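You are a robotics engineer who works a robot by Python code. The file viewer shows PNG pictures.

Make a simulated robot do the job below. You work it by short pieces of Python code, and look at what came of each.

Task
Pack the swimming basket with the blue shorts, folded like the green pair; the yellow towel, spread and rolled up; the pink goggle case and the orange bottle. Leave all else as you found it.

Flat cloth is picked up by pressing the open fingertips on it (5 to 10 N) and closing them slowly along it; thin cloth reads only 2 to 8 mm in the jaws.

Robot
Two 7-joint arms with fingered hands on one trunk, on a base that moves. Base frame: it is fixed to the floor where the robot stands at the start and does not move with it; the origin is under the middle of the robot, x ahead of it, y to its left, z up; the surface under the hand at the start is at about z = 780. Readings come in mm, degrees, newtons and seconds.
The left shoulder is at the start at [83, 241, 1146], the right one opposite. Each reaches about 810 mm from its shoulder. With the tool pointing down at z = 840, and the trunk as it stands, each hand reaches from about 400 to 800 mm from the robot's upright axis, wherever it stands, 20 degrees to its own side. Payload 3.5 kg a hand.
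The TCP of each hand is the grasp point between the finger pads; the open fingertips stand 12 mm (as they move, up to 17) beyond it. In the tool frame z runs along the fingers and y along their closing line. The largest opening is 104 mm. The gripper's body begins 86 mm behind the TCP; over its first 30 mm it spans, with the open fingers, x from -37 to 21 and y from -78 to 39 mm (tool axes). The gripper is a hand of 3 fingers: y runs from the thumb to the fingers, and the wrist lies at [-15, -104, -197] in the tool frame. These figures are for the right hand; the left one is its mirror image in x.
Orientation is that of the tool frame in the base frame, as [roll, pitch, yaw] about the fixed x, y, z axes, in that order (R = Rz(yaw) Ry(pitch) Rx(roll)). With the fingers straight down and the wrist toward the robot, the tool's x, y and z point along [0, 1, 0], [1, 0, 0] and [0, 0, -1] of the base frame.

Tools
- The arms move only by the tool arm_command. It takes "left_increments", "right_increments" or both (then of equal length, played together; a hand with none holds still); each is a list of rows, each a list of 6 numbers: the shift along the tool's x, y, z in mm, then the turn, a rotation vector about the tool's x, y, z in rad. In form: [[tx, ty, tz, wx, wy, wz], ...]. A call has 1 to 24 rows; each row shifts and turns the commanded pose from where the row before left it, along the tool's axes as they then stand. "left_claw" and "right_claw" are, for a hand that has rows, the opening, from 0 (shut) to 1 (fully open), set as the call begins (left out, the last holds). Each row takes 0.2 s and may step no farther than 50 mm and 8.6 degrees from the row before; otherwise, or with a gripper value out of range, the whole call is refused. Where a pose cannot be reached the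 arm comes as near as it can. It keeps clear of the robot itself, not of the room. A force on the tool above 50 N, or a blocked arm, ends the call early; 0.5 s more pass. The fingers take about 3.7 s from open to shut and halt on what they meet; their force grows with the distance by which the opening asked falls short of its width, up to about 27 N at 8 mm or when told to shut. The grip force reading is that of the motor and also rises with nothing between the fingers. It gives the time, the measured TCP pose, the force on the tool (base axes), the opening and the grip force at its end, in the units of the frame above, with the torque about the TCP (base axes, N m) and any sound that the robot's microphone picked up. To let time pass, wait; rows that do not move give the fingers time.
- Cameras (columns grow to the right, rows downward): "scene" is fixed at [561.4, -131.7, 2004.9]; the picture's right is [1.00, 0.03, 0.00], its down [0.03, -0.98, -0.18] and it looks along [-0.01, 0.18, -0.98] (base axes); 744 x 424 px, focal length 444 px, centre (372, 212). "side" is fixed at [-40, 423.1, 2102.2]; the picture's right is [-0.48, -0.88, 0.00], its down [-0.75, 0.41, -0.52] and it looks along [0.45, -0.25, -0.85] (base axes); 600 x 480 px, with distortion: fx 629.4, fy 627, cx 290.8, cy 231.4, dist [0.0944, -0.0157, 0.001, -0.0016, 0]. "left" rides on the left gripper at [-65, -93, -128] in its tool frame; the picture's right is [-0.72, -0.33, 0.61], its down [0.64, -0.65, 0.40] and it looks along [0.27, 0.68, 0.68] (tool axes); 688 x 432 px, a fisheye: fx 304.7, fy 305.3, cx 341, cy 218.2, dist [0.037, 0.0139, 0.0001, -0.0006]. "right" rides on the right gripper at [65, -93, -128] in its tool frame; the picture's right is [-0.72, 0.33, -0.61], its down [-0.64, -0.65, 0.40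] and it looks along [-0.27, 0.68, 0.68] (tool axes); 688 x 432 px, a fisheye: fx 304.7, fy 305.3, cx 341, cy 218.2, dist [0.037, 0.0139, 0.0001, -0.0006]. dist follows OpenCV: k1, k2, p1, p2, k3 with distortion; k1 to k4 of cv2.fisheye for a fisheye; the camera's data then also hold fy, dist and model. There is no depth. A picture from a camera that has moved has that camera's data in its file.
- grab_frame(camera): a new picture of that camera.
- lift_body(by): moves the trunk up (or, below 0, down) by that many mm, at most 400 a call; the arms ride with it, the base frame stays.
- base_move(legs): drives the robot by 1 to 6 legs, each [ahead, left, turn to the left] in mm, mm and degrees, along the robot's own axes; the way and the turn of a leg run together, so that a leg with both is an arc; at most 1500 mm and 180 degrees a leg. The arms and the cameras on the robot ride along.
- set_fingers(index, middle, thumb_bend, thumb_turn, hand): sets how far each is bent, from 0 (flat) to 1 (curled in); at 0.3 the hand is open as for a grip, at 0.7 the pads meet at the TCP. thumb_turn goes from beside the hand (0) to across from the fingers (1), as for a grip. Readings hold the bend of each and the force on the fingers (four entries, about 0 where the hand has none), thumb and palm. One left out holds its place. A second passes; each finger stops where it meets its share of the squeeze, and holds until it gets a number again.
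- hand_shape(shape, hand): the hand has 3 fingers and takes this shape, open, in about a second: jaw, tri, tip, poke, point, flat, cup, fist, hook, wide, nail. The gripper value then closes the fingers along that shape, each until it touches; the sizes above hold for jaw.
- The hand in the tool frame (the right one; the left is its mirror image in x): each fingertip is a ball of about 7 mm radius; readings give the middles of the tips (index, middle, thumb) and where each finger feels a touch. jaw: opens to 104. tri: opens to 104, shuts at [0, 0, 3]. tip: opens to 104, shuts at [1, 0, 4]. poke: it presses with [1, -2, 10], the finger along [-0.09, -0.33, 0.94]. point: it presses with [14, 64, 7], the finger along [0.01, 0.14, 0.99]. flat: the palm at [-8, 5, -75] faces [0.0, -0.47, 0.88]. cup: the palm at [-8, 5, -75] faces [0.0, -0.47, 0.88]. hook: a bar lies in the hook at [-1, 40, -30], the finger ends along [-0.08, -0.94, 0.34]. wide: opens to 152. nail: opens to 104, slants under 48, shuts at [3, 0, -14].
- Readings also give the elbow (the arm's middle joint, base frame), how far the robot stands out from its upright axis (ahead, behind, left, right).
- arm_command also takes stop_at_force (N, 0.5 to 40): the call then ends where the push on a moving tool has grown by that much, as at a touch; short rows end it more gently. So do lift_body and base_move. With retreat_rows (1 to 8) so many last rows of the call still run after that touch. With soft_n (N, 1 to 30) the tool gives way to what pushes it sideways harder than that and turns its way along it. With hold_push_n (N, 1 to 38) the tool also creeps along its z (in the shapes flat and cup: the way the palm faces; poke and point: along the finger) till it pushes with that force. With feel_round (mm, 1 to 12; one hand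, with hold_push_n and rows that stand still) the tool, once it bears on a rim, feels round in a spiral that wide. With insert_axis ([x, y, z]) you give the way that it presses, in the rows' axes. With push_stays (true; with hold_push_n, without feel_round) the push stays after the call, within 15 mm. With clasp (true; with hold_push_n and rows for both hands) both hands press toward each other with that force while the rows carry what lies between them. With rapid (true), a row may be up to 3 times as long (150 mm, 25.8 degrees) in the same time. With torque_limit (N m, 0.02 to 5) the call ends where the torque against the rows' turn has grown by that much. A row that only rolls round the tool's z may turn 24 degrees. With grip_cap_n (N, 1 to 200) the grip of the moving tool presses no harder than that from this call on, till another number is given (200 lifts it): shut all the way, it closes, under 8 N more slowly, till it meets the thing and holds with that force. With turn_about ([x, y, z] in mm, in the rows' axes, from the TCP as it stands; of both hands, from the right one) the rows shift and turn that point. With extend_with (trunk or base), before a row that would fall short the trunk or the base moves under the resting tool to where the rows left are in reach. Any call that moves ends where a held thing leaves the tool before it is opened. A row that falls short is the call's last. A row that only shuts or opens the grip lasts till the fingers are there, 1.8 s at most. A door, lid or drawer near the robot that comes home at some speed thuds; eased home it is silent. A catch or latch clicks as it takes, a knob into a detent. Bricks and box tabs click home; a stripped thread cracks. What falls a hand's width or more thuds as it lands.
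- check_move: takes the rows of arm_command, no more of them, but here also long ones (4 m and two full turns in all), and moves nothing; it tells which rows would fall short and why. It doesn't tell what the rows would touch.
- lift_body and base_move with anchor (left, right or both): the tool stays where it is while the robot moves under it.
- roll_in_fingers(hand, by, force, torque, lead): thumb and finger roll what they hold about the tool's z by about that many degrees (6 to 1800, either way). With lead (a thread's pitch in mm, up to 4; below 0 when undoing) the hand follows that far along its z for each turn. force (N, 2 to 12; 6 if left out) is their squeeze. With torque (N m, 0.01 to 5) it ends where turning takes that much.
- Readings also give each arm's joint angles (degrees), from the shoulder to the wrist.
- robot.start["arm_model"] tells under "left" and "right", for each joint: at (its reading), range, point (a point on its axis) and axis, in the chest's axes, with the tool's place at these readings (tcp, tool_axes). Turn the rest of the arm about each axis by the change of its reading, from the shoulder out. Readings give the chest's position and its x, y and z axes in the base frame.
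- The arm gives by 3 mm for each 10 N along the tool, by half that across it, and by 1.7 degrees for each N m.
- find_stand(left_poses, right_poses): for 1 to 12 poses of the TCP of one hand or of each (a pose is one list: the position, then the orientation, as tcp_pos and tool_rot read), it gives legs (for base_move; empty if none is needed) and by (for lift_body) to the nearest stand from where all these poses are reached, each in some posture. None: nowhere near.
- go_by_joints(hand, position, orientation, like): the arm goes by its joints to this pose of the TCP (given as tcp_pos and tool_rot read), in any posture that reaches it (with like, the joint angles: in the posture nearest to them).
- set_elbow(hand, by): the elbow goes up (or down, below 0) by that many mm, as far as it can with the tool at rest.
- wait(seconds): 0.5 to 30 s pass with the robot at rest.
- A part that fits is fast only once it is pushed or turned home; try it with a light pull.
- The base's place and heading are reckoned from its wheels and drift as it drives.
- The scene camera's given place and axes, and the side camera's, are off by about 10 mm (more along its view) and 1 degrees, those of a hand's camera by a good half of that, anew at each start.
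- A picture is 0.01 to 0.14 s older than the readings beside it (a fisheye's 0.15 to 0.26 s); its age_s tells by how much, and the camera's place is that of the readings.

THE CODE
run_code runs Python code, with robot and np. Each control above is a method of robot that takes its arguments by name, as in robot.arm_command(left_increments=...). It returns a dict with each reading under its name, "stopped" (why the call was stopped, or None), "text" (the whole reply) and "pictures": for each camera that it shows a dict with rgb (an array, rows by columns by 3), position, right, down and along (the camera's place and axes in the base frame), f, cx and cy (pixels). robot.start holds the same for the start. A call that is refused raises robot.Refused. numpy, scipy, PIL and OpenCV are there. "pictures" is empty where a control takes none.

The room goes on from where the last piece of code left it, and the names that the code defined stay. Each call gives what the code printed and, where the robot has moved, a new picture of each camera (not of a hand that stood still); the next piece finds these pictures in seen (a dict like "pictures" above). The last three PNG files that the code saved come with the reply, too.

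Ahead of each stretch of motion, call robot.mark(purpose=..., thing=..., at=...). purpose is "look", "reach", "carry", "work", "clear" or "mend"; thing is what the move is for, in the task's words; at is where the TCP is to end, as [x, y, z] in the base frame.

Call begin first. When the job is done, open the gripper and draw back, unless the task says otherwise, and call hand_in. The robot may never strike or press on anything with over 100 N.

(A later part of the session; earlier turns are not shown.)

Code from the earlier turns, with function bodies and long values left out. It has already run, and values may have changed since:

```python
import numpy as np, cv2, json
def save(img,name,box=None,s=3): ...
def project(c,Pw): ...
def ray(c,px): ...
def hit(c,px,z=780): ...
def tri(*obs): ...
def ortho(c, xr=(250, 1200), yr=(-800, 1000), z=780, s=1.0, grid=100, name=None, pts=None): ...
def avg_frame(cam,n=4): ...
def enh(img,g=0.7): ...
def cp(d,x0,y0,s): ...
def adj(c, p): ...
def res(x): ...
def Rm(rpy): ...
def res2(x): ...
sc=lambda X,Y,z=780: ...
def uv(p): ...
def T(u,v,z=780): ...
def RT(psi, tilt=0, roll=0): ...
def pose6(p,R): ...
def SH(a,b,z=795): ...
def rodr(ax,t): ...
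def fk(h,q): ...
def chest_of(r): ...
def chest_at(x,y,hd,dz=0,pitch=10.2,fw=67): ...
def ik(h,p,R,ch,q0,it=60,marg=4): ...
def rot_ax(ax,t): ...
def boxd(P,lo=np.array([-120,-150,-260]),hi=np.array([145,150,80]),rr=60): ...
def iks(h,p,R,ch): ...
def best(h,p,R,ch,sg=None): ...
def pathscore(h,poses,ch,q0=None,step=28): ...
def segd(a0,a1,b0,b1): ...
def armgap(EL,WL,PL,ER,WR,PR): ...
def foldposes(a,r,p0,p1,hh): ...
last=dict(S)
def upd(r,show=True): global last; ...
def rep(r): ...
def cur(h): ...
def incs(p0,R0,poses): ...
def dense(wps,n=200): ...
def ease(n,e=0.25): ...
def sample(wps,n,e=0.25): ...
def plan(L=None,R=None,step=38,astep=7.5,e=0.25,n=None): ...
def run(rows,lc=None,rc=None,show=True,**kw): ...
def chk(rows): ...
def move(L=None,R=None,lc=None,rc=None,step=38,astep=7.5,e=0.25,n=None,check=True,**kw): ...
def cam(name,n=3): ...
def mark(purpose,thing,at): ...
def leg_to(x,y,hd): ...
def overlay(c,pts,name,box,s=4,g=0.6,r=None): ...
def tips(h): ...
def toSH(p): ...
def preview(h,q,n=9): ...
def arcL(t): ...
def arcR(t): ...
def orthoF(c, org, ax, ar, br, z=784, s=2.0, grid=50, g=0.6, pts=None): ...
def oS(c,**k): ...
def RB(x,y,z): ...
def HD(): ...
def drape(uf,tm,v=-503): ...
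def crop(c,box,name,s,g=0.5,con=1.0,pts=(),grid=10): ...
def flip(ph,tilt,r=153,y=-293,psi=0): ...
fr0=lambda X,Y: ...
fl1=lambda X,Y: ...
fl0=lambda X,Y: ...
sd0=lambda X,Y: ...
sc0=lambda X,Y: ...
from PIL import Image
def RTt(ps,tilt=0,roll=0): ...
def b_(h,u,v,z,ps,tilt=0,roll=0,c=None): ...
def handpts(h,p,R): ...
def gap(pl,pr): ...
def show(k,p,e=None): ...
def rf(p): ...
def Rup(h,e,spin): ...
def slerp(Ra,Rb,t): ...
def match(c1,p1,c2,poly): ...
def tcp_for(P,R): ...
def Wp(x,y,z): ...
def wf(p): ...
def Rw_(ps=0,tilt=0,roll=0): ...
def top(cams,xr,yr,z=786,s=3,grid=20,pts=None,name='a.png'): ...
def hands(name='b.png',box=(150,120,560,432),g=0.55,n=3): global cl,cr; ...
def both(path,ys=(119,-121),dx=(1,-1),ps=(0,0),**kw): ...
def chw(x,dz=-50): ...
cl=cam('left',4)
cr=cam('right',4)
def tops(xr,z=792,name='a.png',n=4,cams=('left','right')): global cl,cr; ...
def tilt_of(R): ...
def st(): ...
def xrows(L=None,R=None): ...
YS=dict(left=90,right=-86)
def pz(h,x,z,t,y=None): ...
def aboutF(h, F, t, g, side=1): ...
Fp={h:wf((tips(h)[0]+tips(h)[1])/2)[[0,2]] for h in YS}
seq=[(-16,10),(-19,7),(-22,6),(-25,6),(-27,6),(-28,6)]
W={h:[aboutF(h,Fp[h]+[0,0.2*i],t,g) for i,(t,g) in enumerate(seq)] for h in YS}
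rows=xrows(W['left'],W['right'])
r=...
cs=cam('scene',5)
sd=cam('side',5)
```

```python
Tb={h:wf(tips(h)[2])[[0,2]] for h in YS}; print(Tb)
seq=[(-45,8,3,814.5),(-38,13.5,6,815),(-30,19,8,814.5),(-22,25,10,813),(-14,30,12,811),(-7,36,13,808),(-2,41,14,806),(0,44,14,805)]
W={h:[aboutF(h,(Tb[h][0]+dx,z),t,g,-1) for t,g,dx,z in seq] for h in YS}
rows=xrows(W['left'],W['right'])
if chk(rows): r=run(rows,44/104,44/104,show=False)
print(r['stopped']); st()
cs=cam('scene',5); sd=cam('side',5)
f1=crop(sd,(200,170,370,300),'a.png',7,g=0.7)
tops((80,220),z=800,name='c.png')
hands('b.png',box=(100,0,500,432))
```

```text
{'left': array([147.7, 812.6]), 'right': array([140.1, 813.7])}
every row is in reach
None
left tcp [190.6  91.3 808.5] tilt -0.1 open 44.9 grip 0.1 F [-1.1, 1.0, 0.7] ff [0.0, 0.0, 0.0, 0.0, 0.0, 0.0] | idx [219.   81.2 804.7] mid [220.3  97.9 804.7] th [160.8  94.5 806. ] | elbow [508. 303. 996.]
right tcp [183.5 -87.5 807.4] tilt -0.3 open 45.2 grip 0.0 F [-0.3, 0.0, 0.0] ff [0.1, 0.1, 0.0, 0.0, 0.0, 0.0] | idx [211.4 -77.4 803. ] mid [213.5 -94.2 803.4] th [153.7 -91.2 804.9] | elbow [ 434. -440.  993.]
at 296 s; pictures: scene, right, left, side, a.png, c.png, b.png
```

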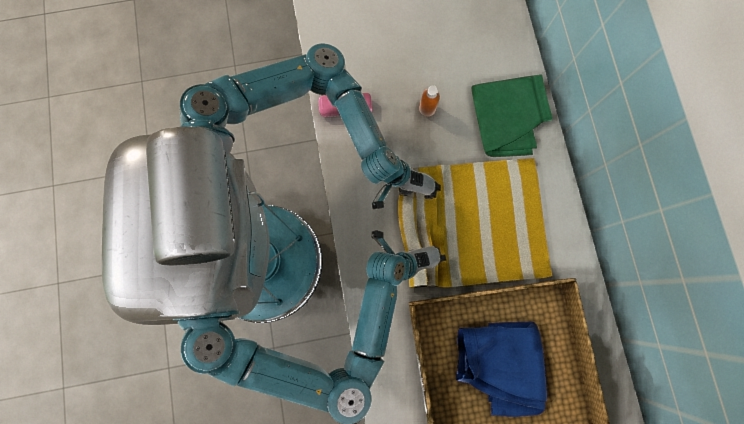

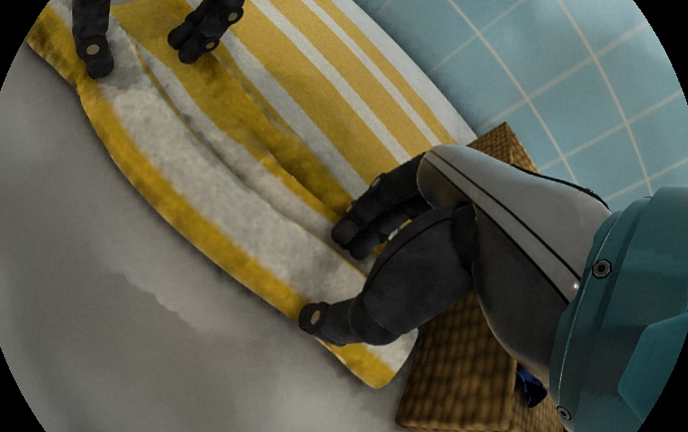

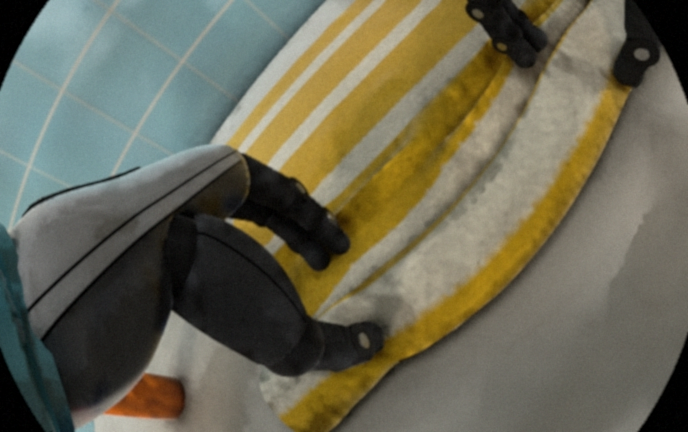

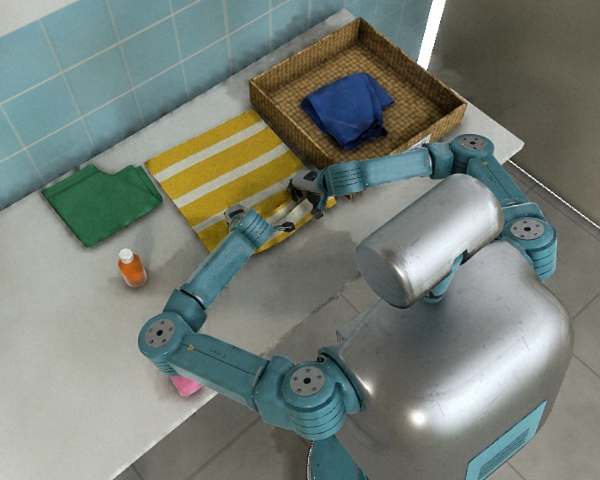

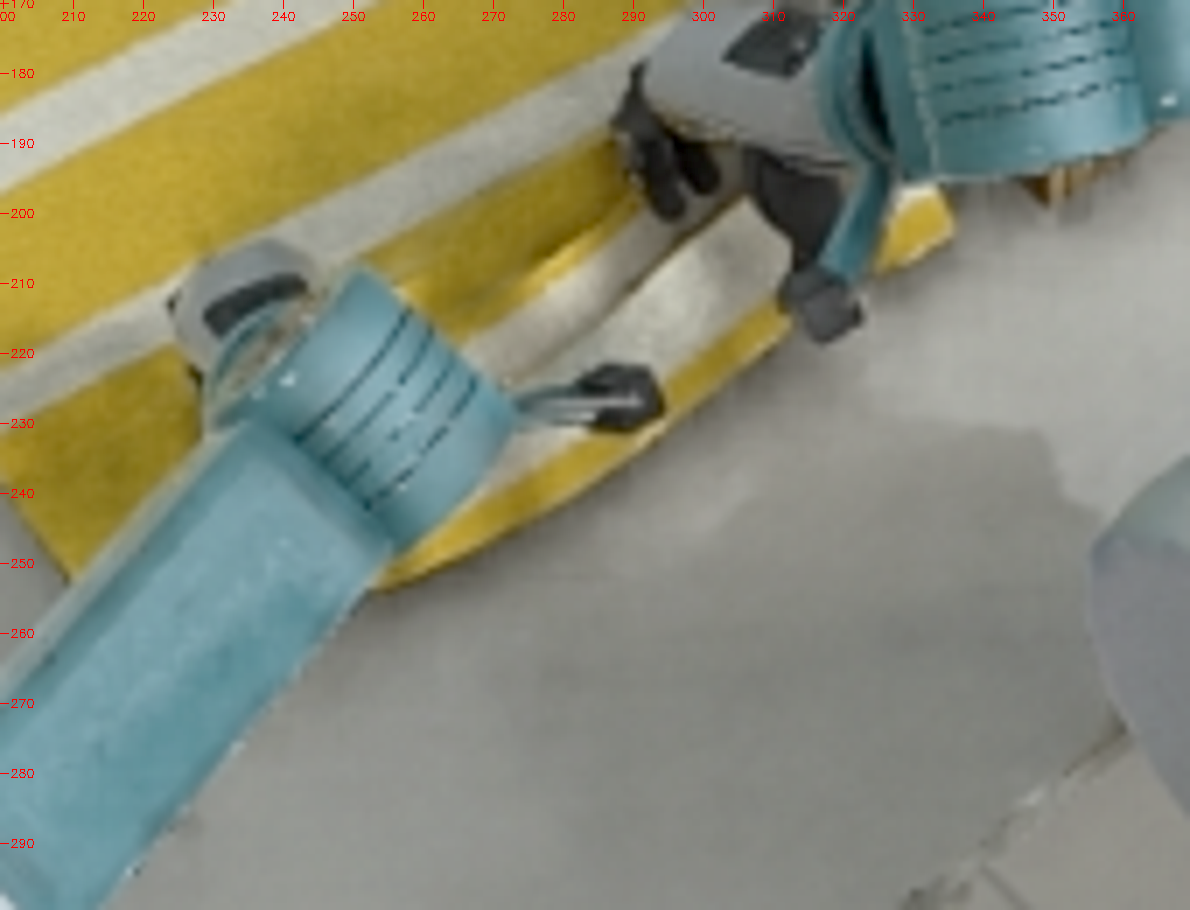

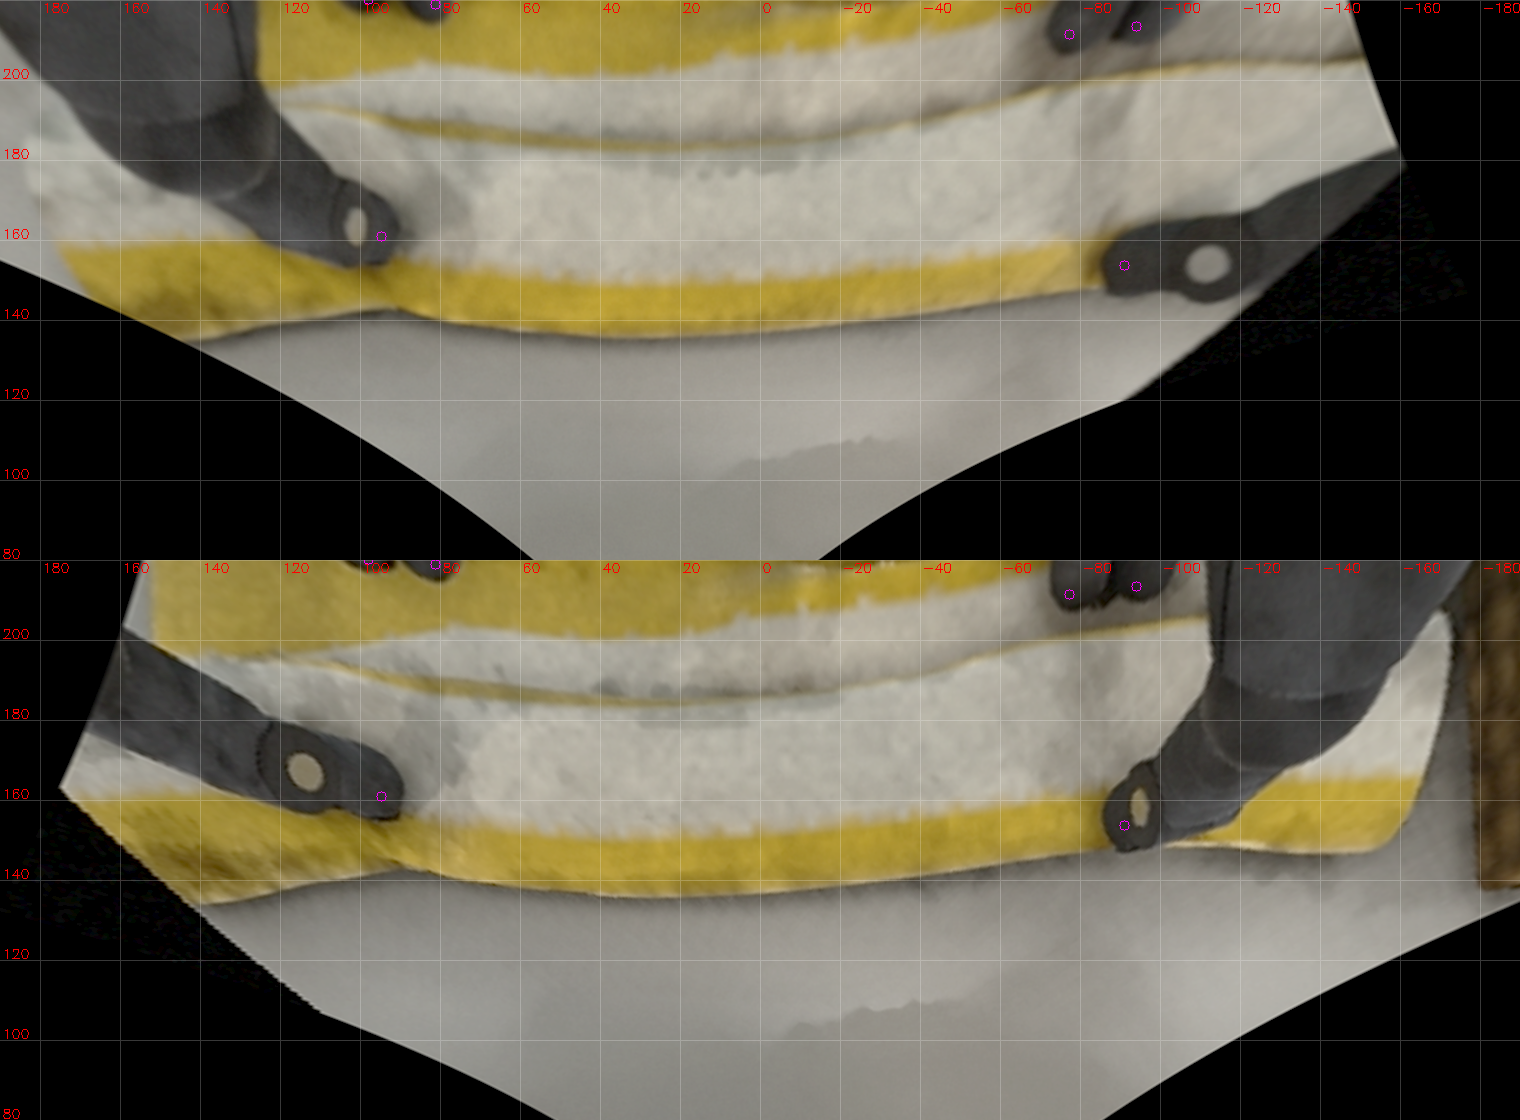

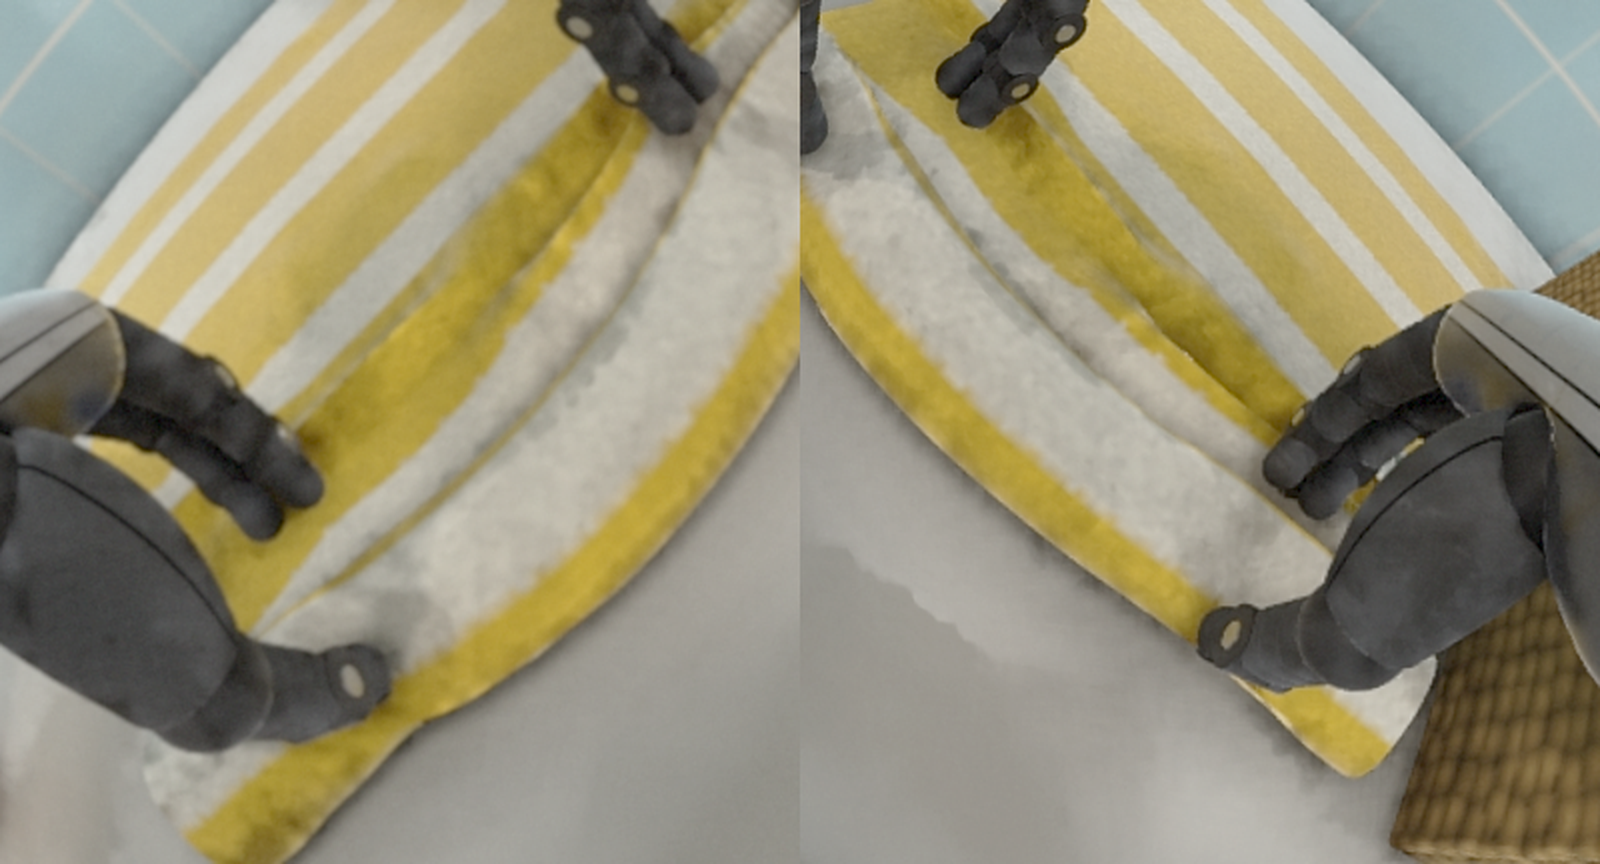

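```python
top([cs],(80,400),(-200,200),z=790,s=3.5,grid=20,name='a.png',pts=tips('left')+tips('right'))
tops((120,300),z=790,name='c.png')
a=enh(cl['rgb'],0.6); b=enh(cr['rgb'],0.6)
Image.fromarray(np.hstack([a[200:432,180:420],b[200:432,268:508]])).resize((1600,773),Image.LANCZOS).save('b.png')
print(wf(cl['position']),wf(cr['position']))
```

```text
[ 97.6  38.5 930. ] [ 80.8 -33.9 942.3]
at 296 s; pictures: a.png, c.png, b.png
```

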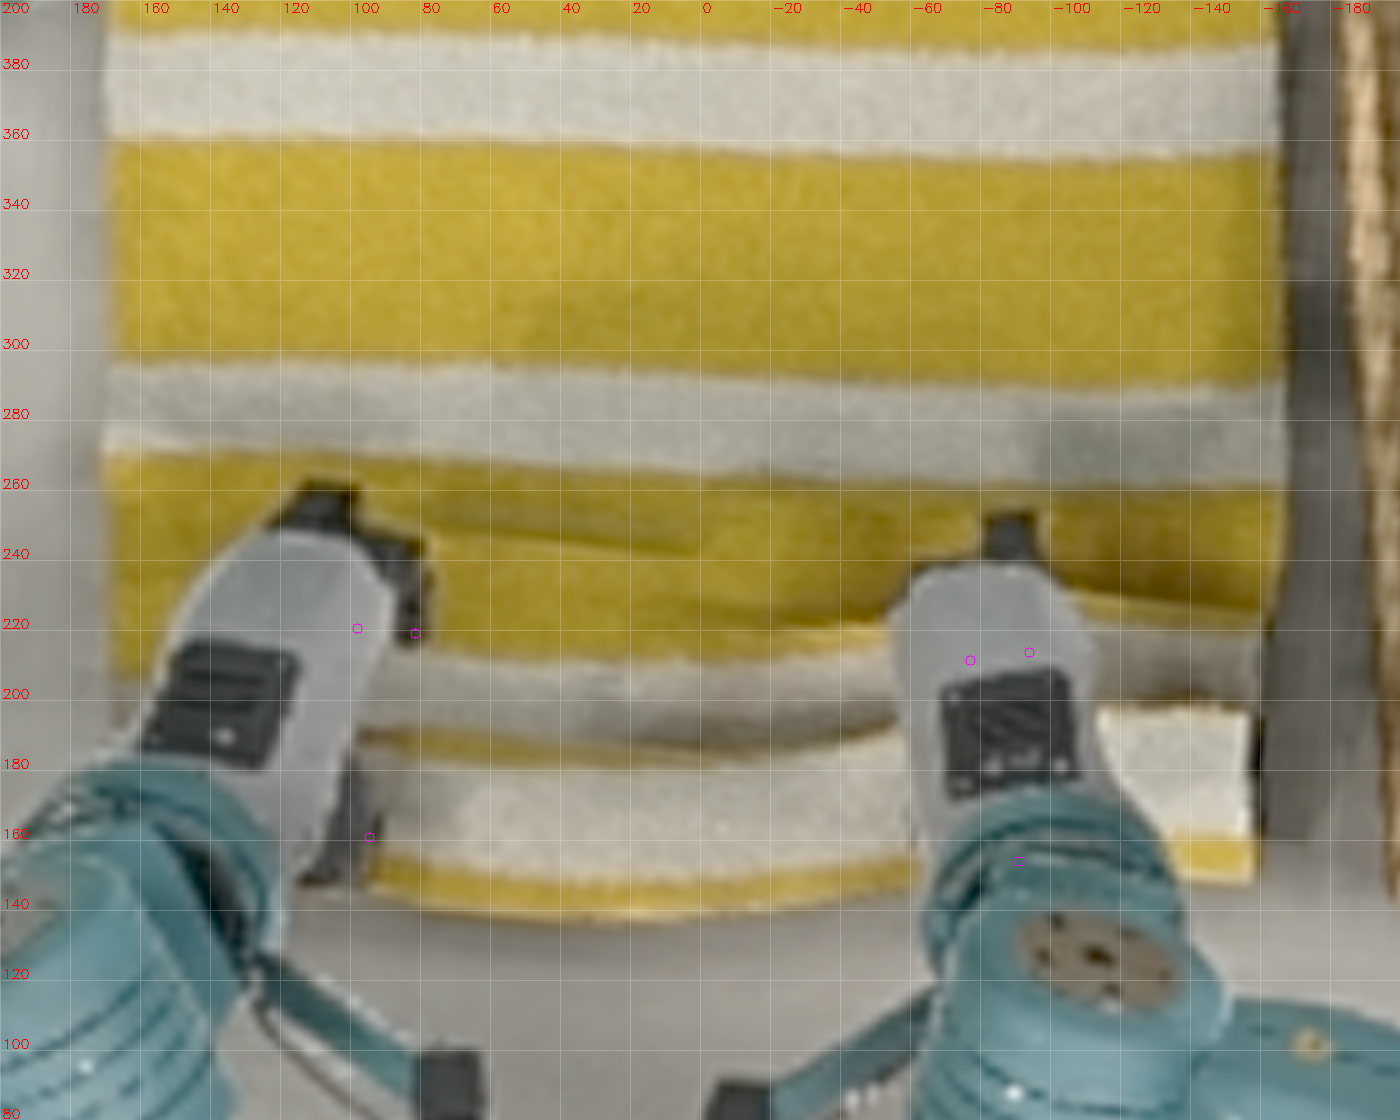

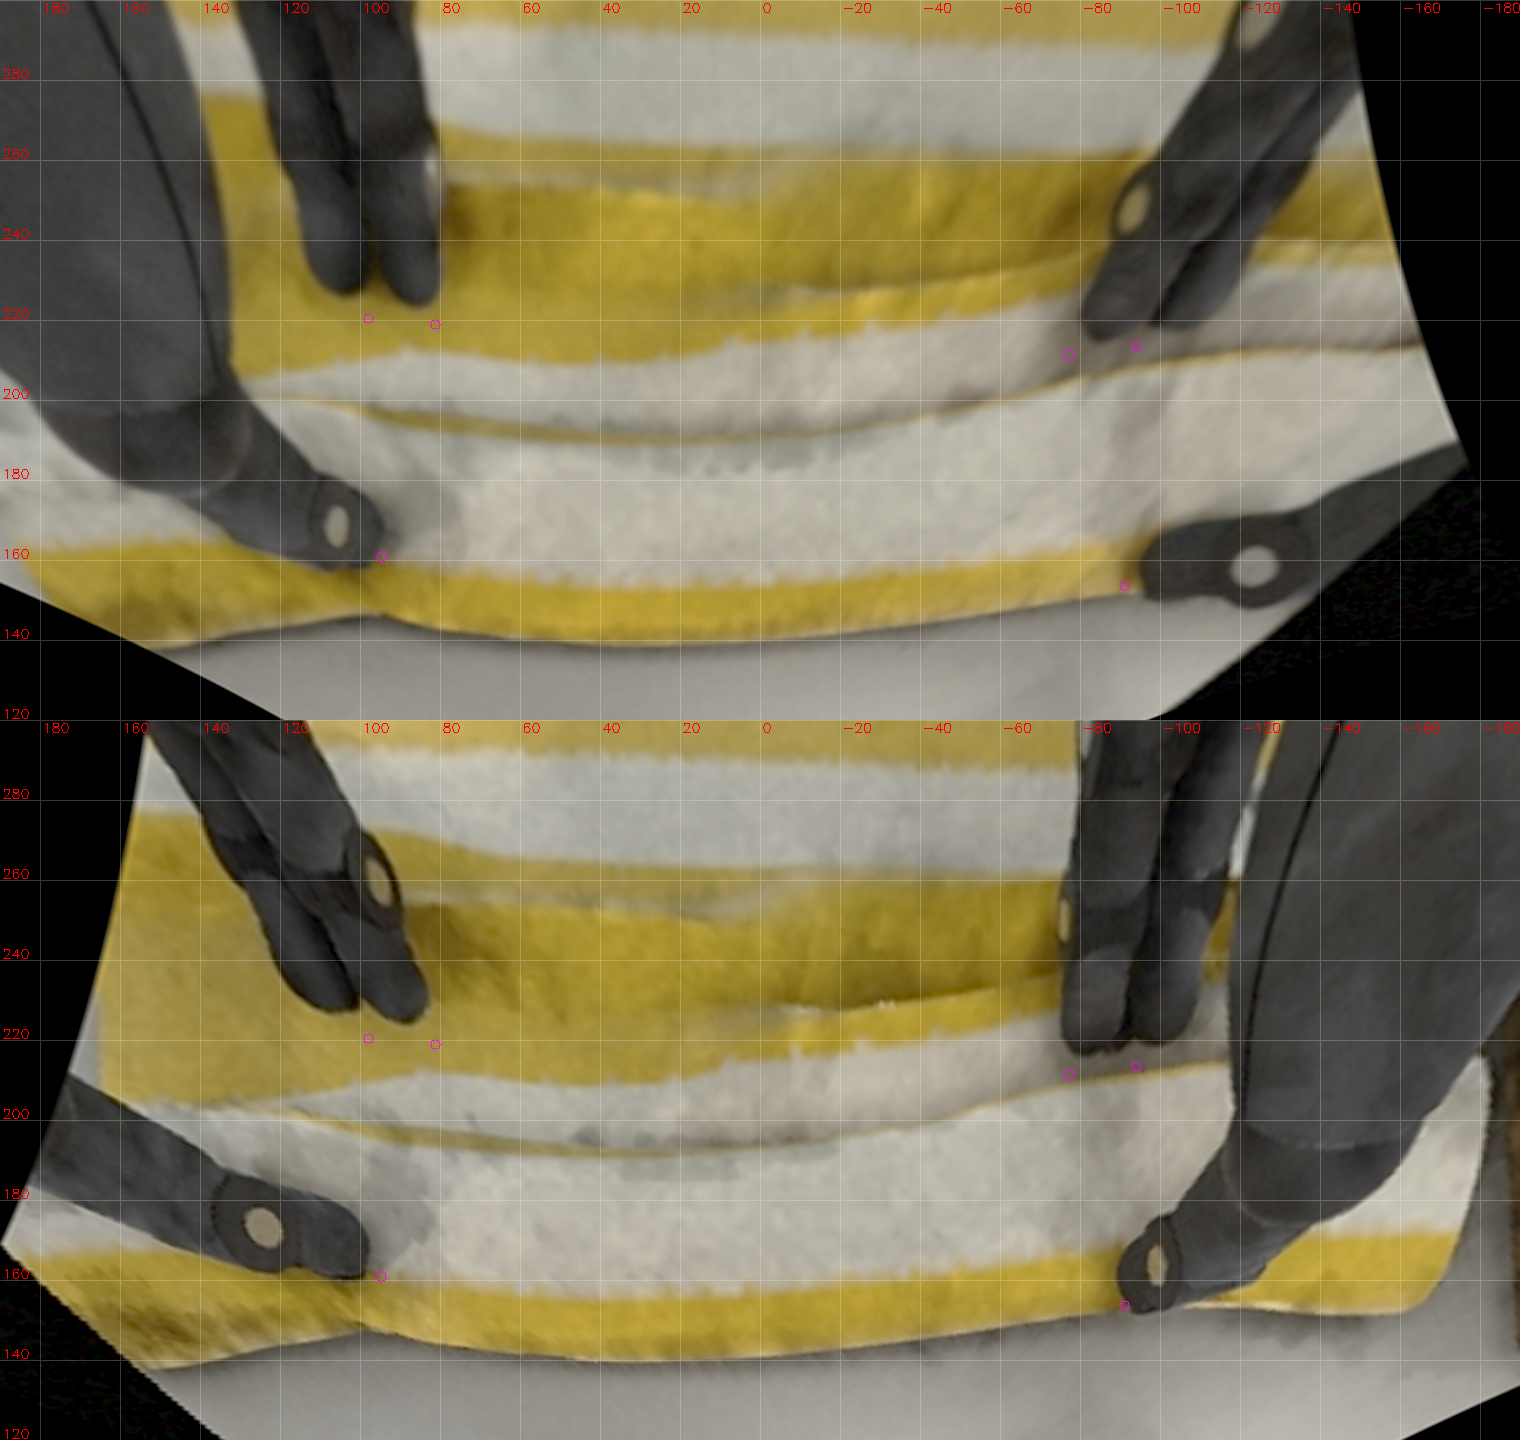

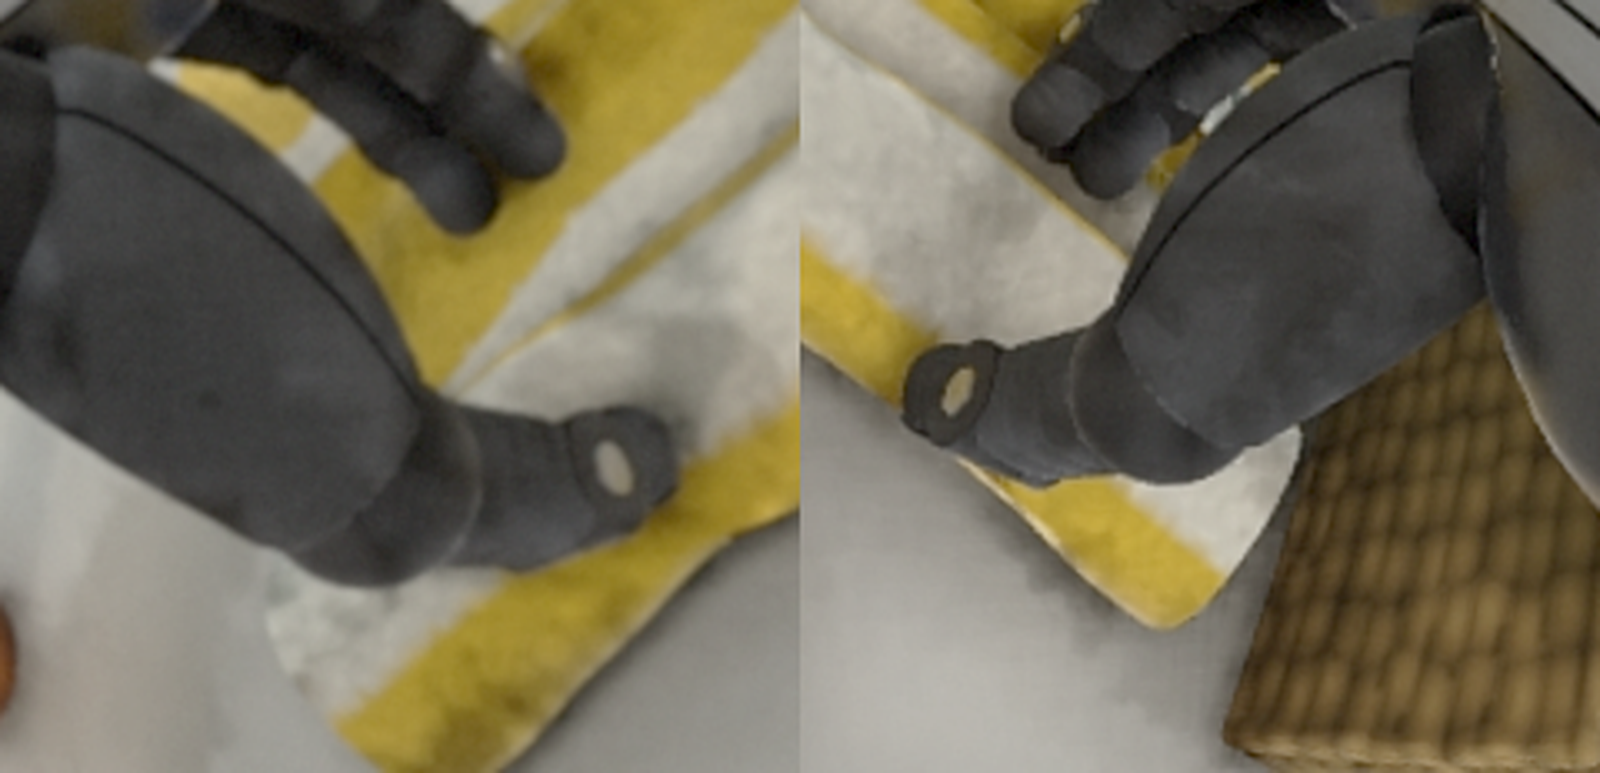

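```python
YS=dict(left=91,right=-87)
mark('reach','yellow towel',Wp(168,91,797))
r=move([pz('left',185,818,0),pz('left',169,816,3),pz('left',168,797.3,5)],[pz('right',182,817,0),pz('right',173,815,3),pz('right',173,797.3,5)],lc=58/104,rc=58/104,n=7,show=False)
print(r['stopped']); st()
tops((110,280),z=795,name='c.png')
```

```text
every row is in reach
None
left tcp [168.4  91.  797.6] tilt 5.0 open 57.1 grip 0.0 F [-0.3, 1.4, 0.4] ff [0.0, 0.0, 0.0, 0.0, 0.1, 0.0] | idx [204.4  80.2 796.2] mid [205.6  97.8 796.5] th [132.2  96.3 790.7] | elbow [496. 318. 985.]
right tcp [173.3 -87.4 797.7] tilt 5.0 open 56.3 grip 0.0 F [0.2, 0.2, 0.5] ff [0.0, 0.0, 0.0, 0.0, 0.0, 0.0] | idx [208.5 -76.  797. ] mid [210.5 -92.8 797. ] th [136.7 -92.6 791.6] | elbow [ 421. -451.  980.]
at 299 s; pictures: scene, right, left, side, c.png
```

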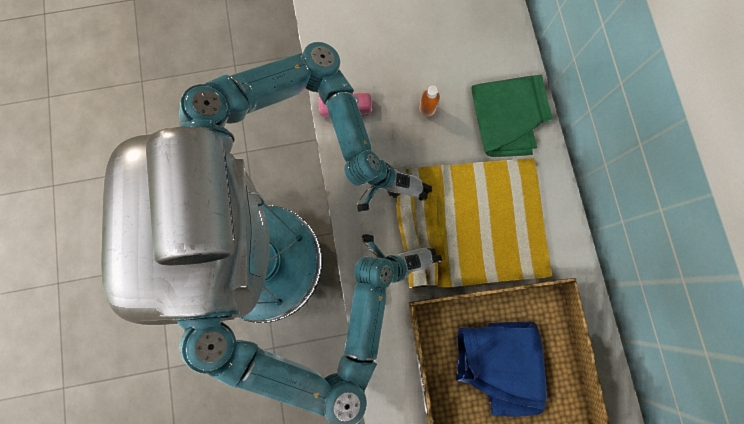

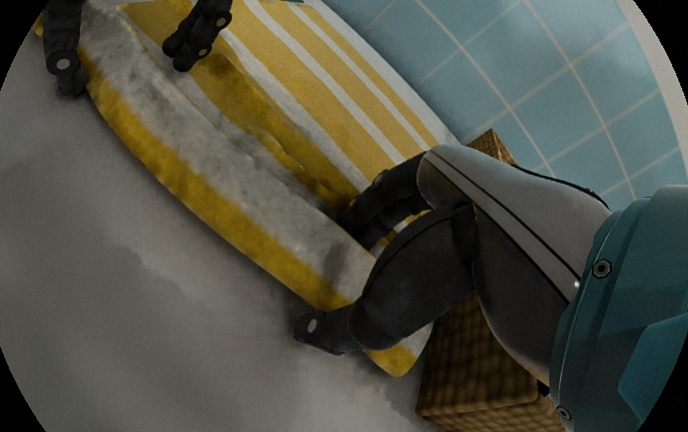

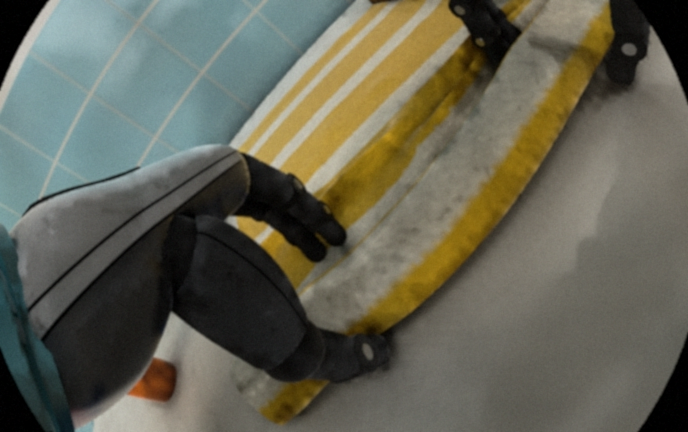

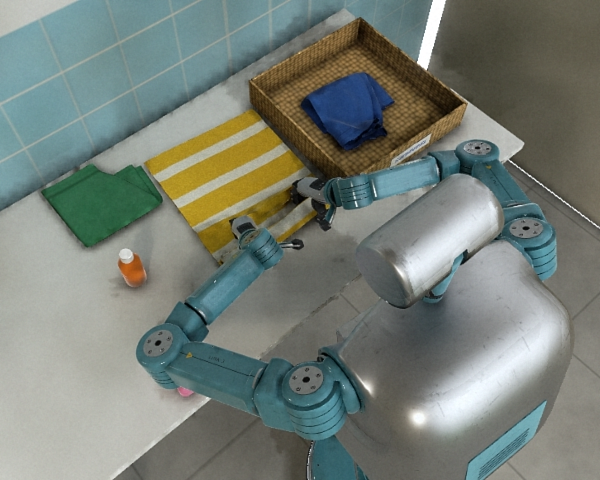

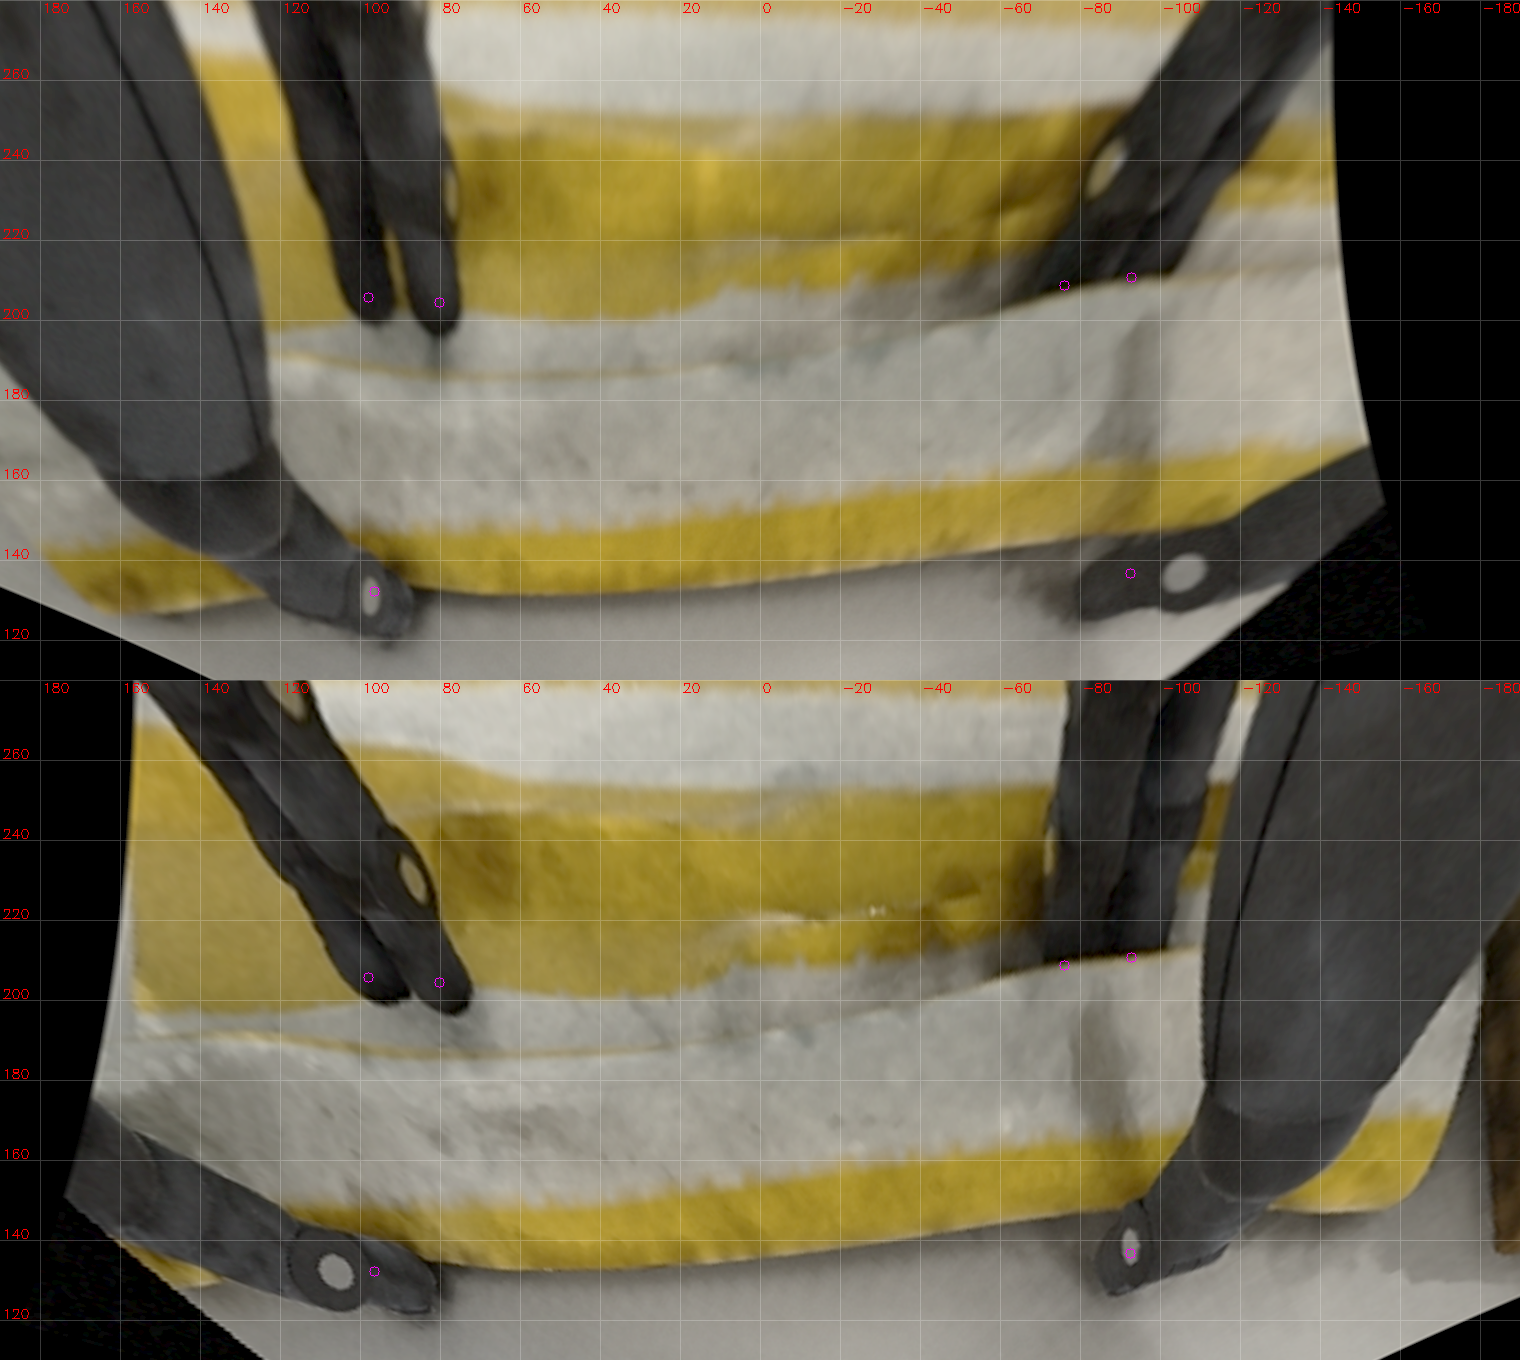

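```python
SL=[(200,803,10,51.5),(191,808,16,46),(183,806,15,40),(179,800,10,35),(178,798,8,29.5),(178,797.5,6,25)]
SR=[(208,806,13,51),(203,814,21,45.5),(197,811,21,40),(194,803,13.5,34.5),(192,799,8,30),(191,798,5,30)]
W=dict(left=[aboutF('left',(x,z),t,g) for x,z,t,g in SL],right=[aboutF('right',(x,z),t,g) for x,z,t,g in SR])
rows=xrows(W['left'],W['right'])
mark('work','yellow towel',W['left'][-1][0])
if chk(rows): r=run(rows,35/104,40/104,show=False)
print(r['stopped']); st()
tops((110,280),z=795,name='c.png')
hands('b.png',box=(130,0,480,400))
```

```text
every row is in reach
None
left tcp [157.7  91.8 799. ] tilt 6.0 open 24.5 grip 0.6 F [-0.3, 0.3, 2.4] ff [0.0, 0.0, 0.1, 0.0, 0.1, 0.0] | idx [174.1  82.5 796.1] mid [180.6 100.3 798.2] th [141.1  94.  795.3] | elbow [493. 324. 984.]
right tcp [168.6 -87.  800.3] tilt 5.0 open 24.5 grip 0.5 F [-0.4, 0.4, 0.8] ff [0.0, 0.0, 0.1, 0.1, 0.0, 0.0] | idx [187.1 -78.8 797.9] mid [189.3 -94.9 798.5] th [150.5 -90.2 796. ] | elbow [ 423. -451.  983.]
at 301 s; pictures: scene, right, left, side, c.png, b.png
```

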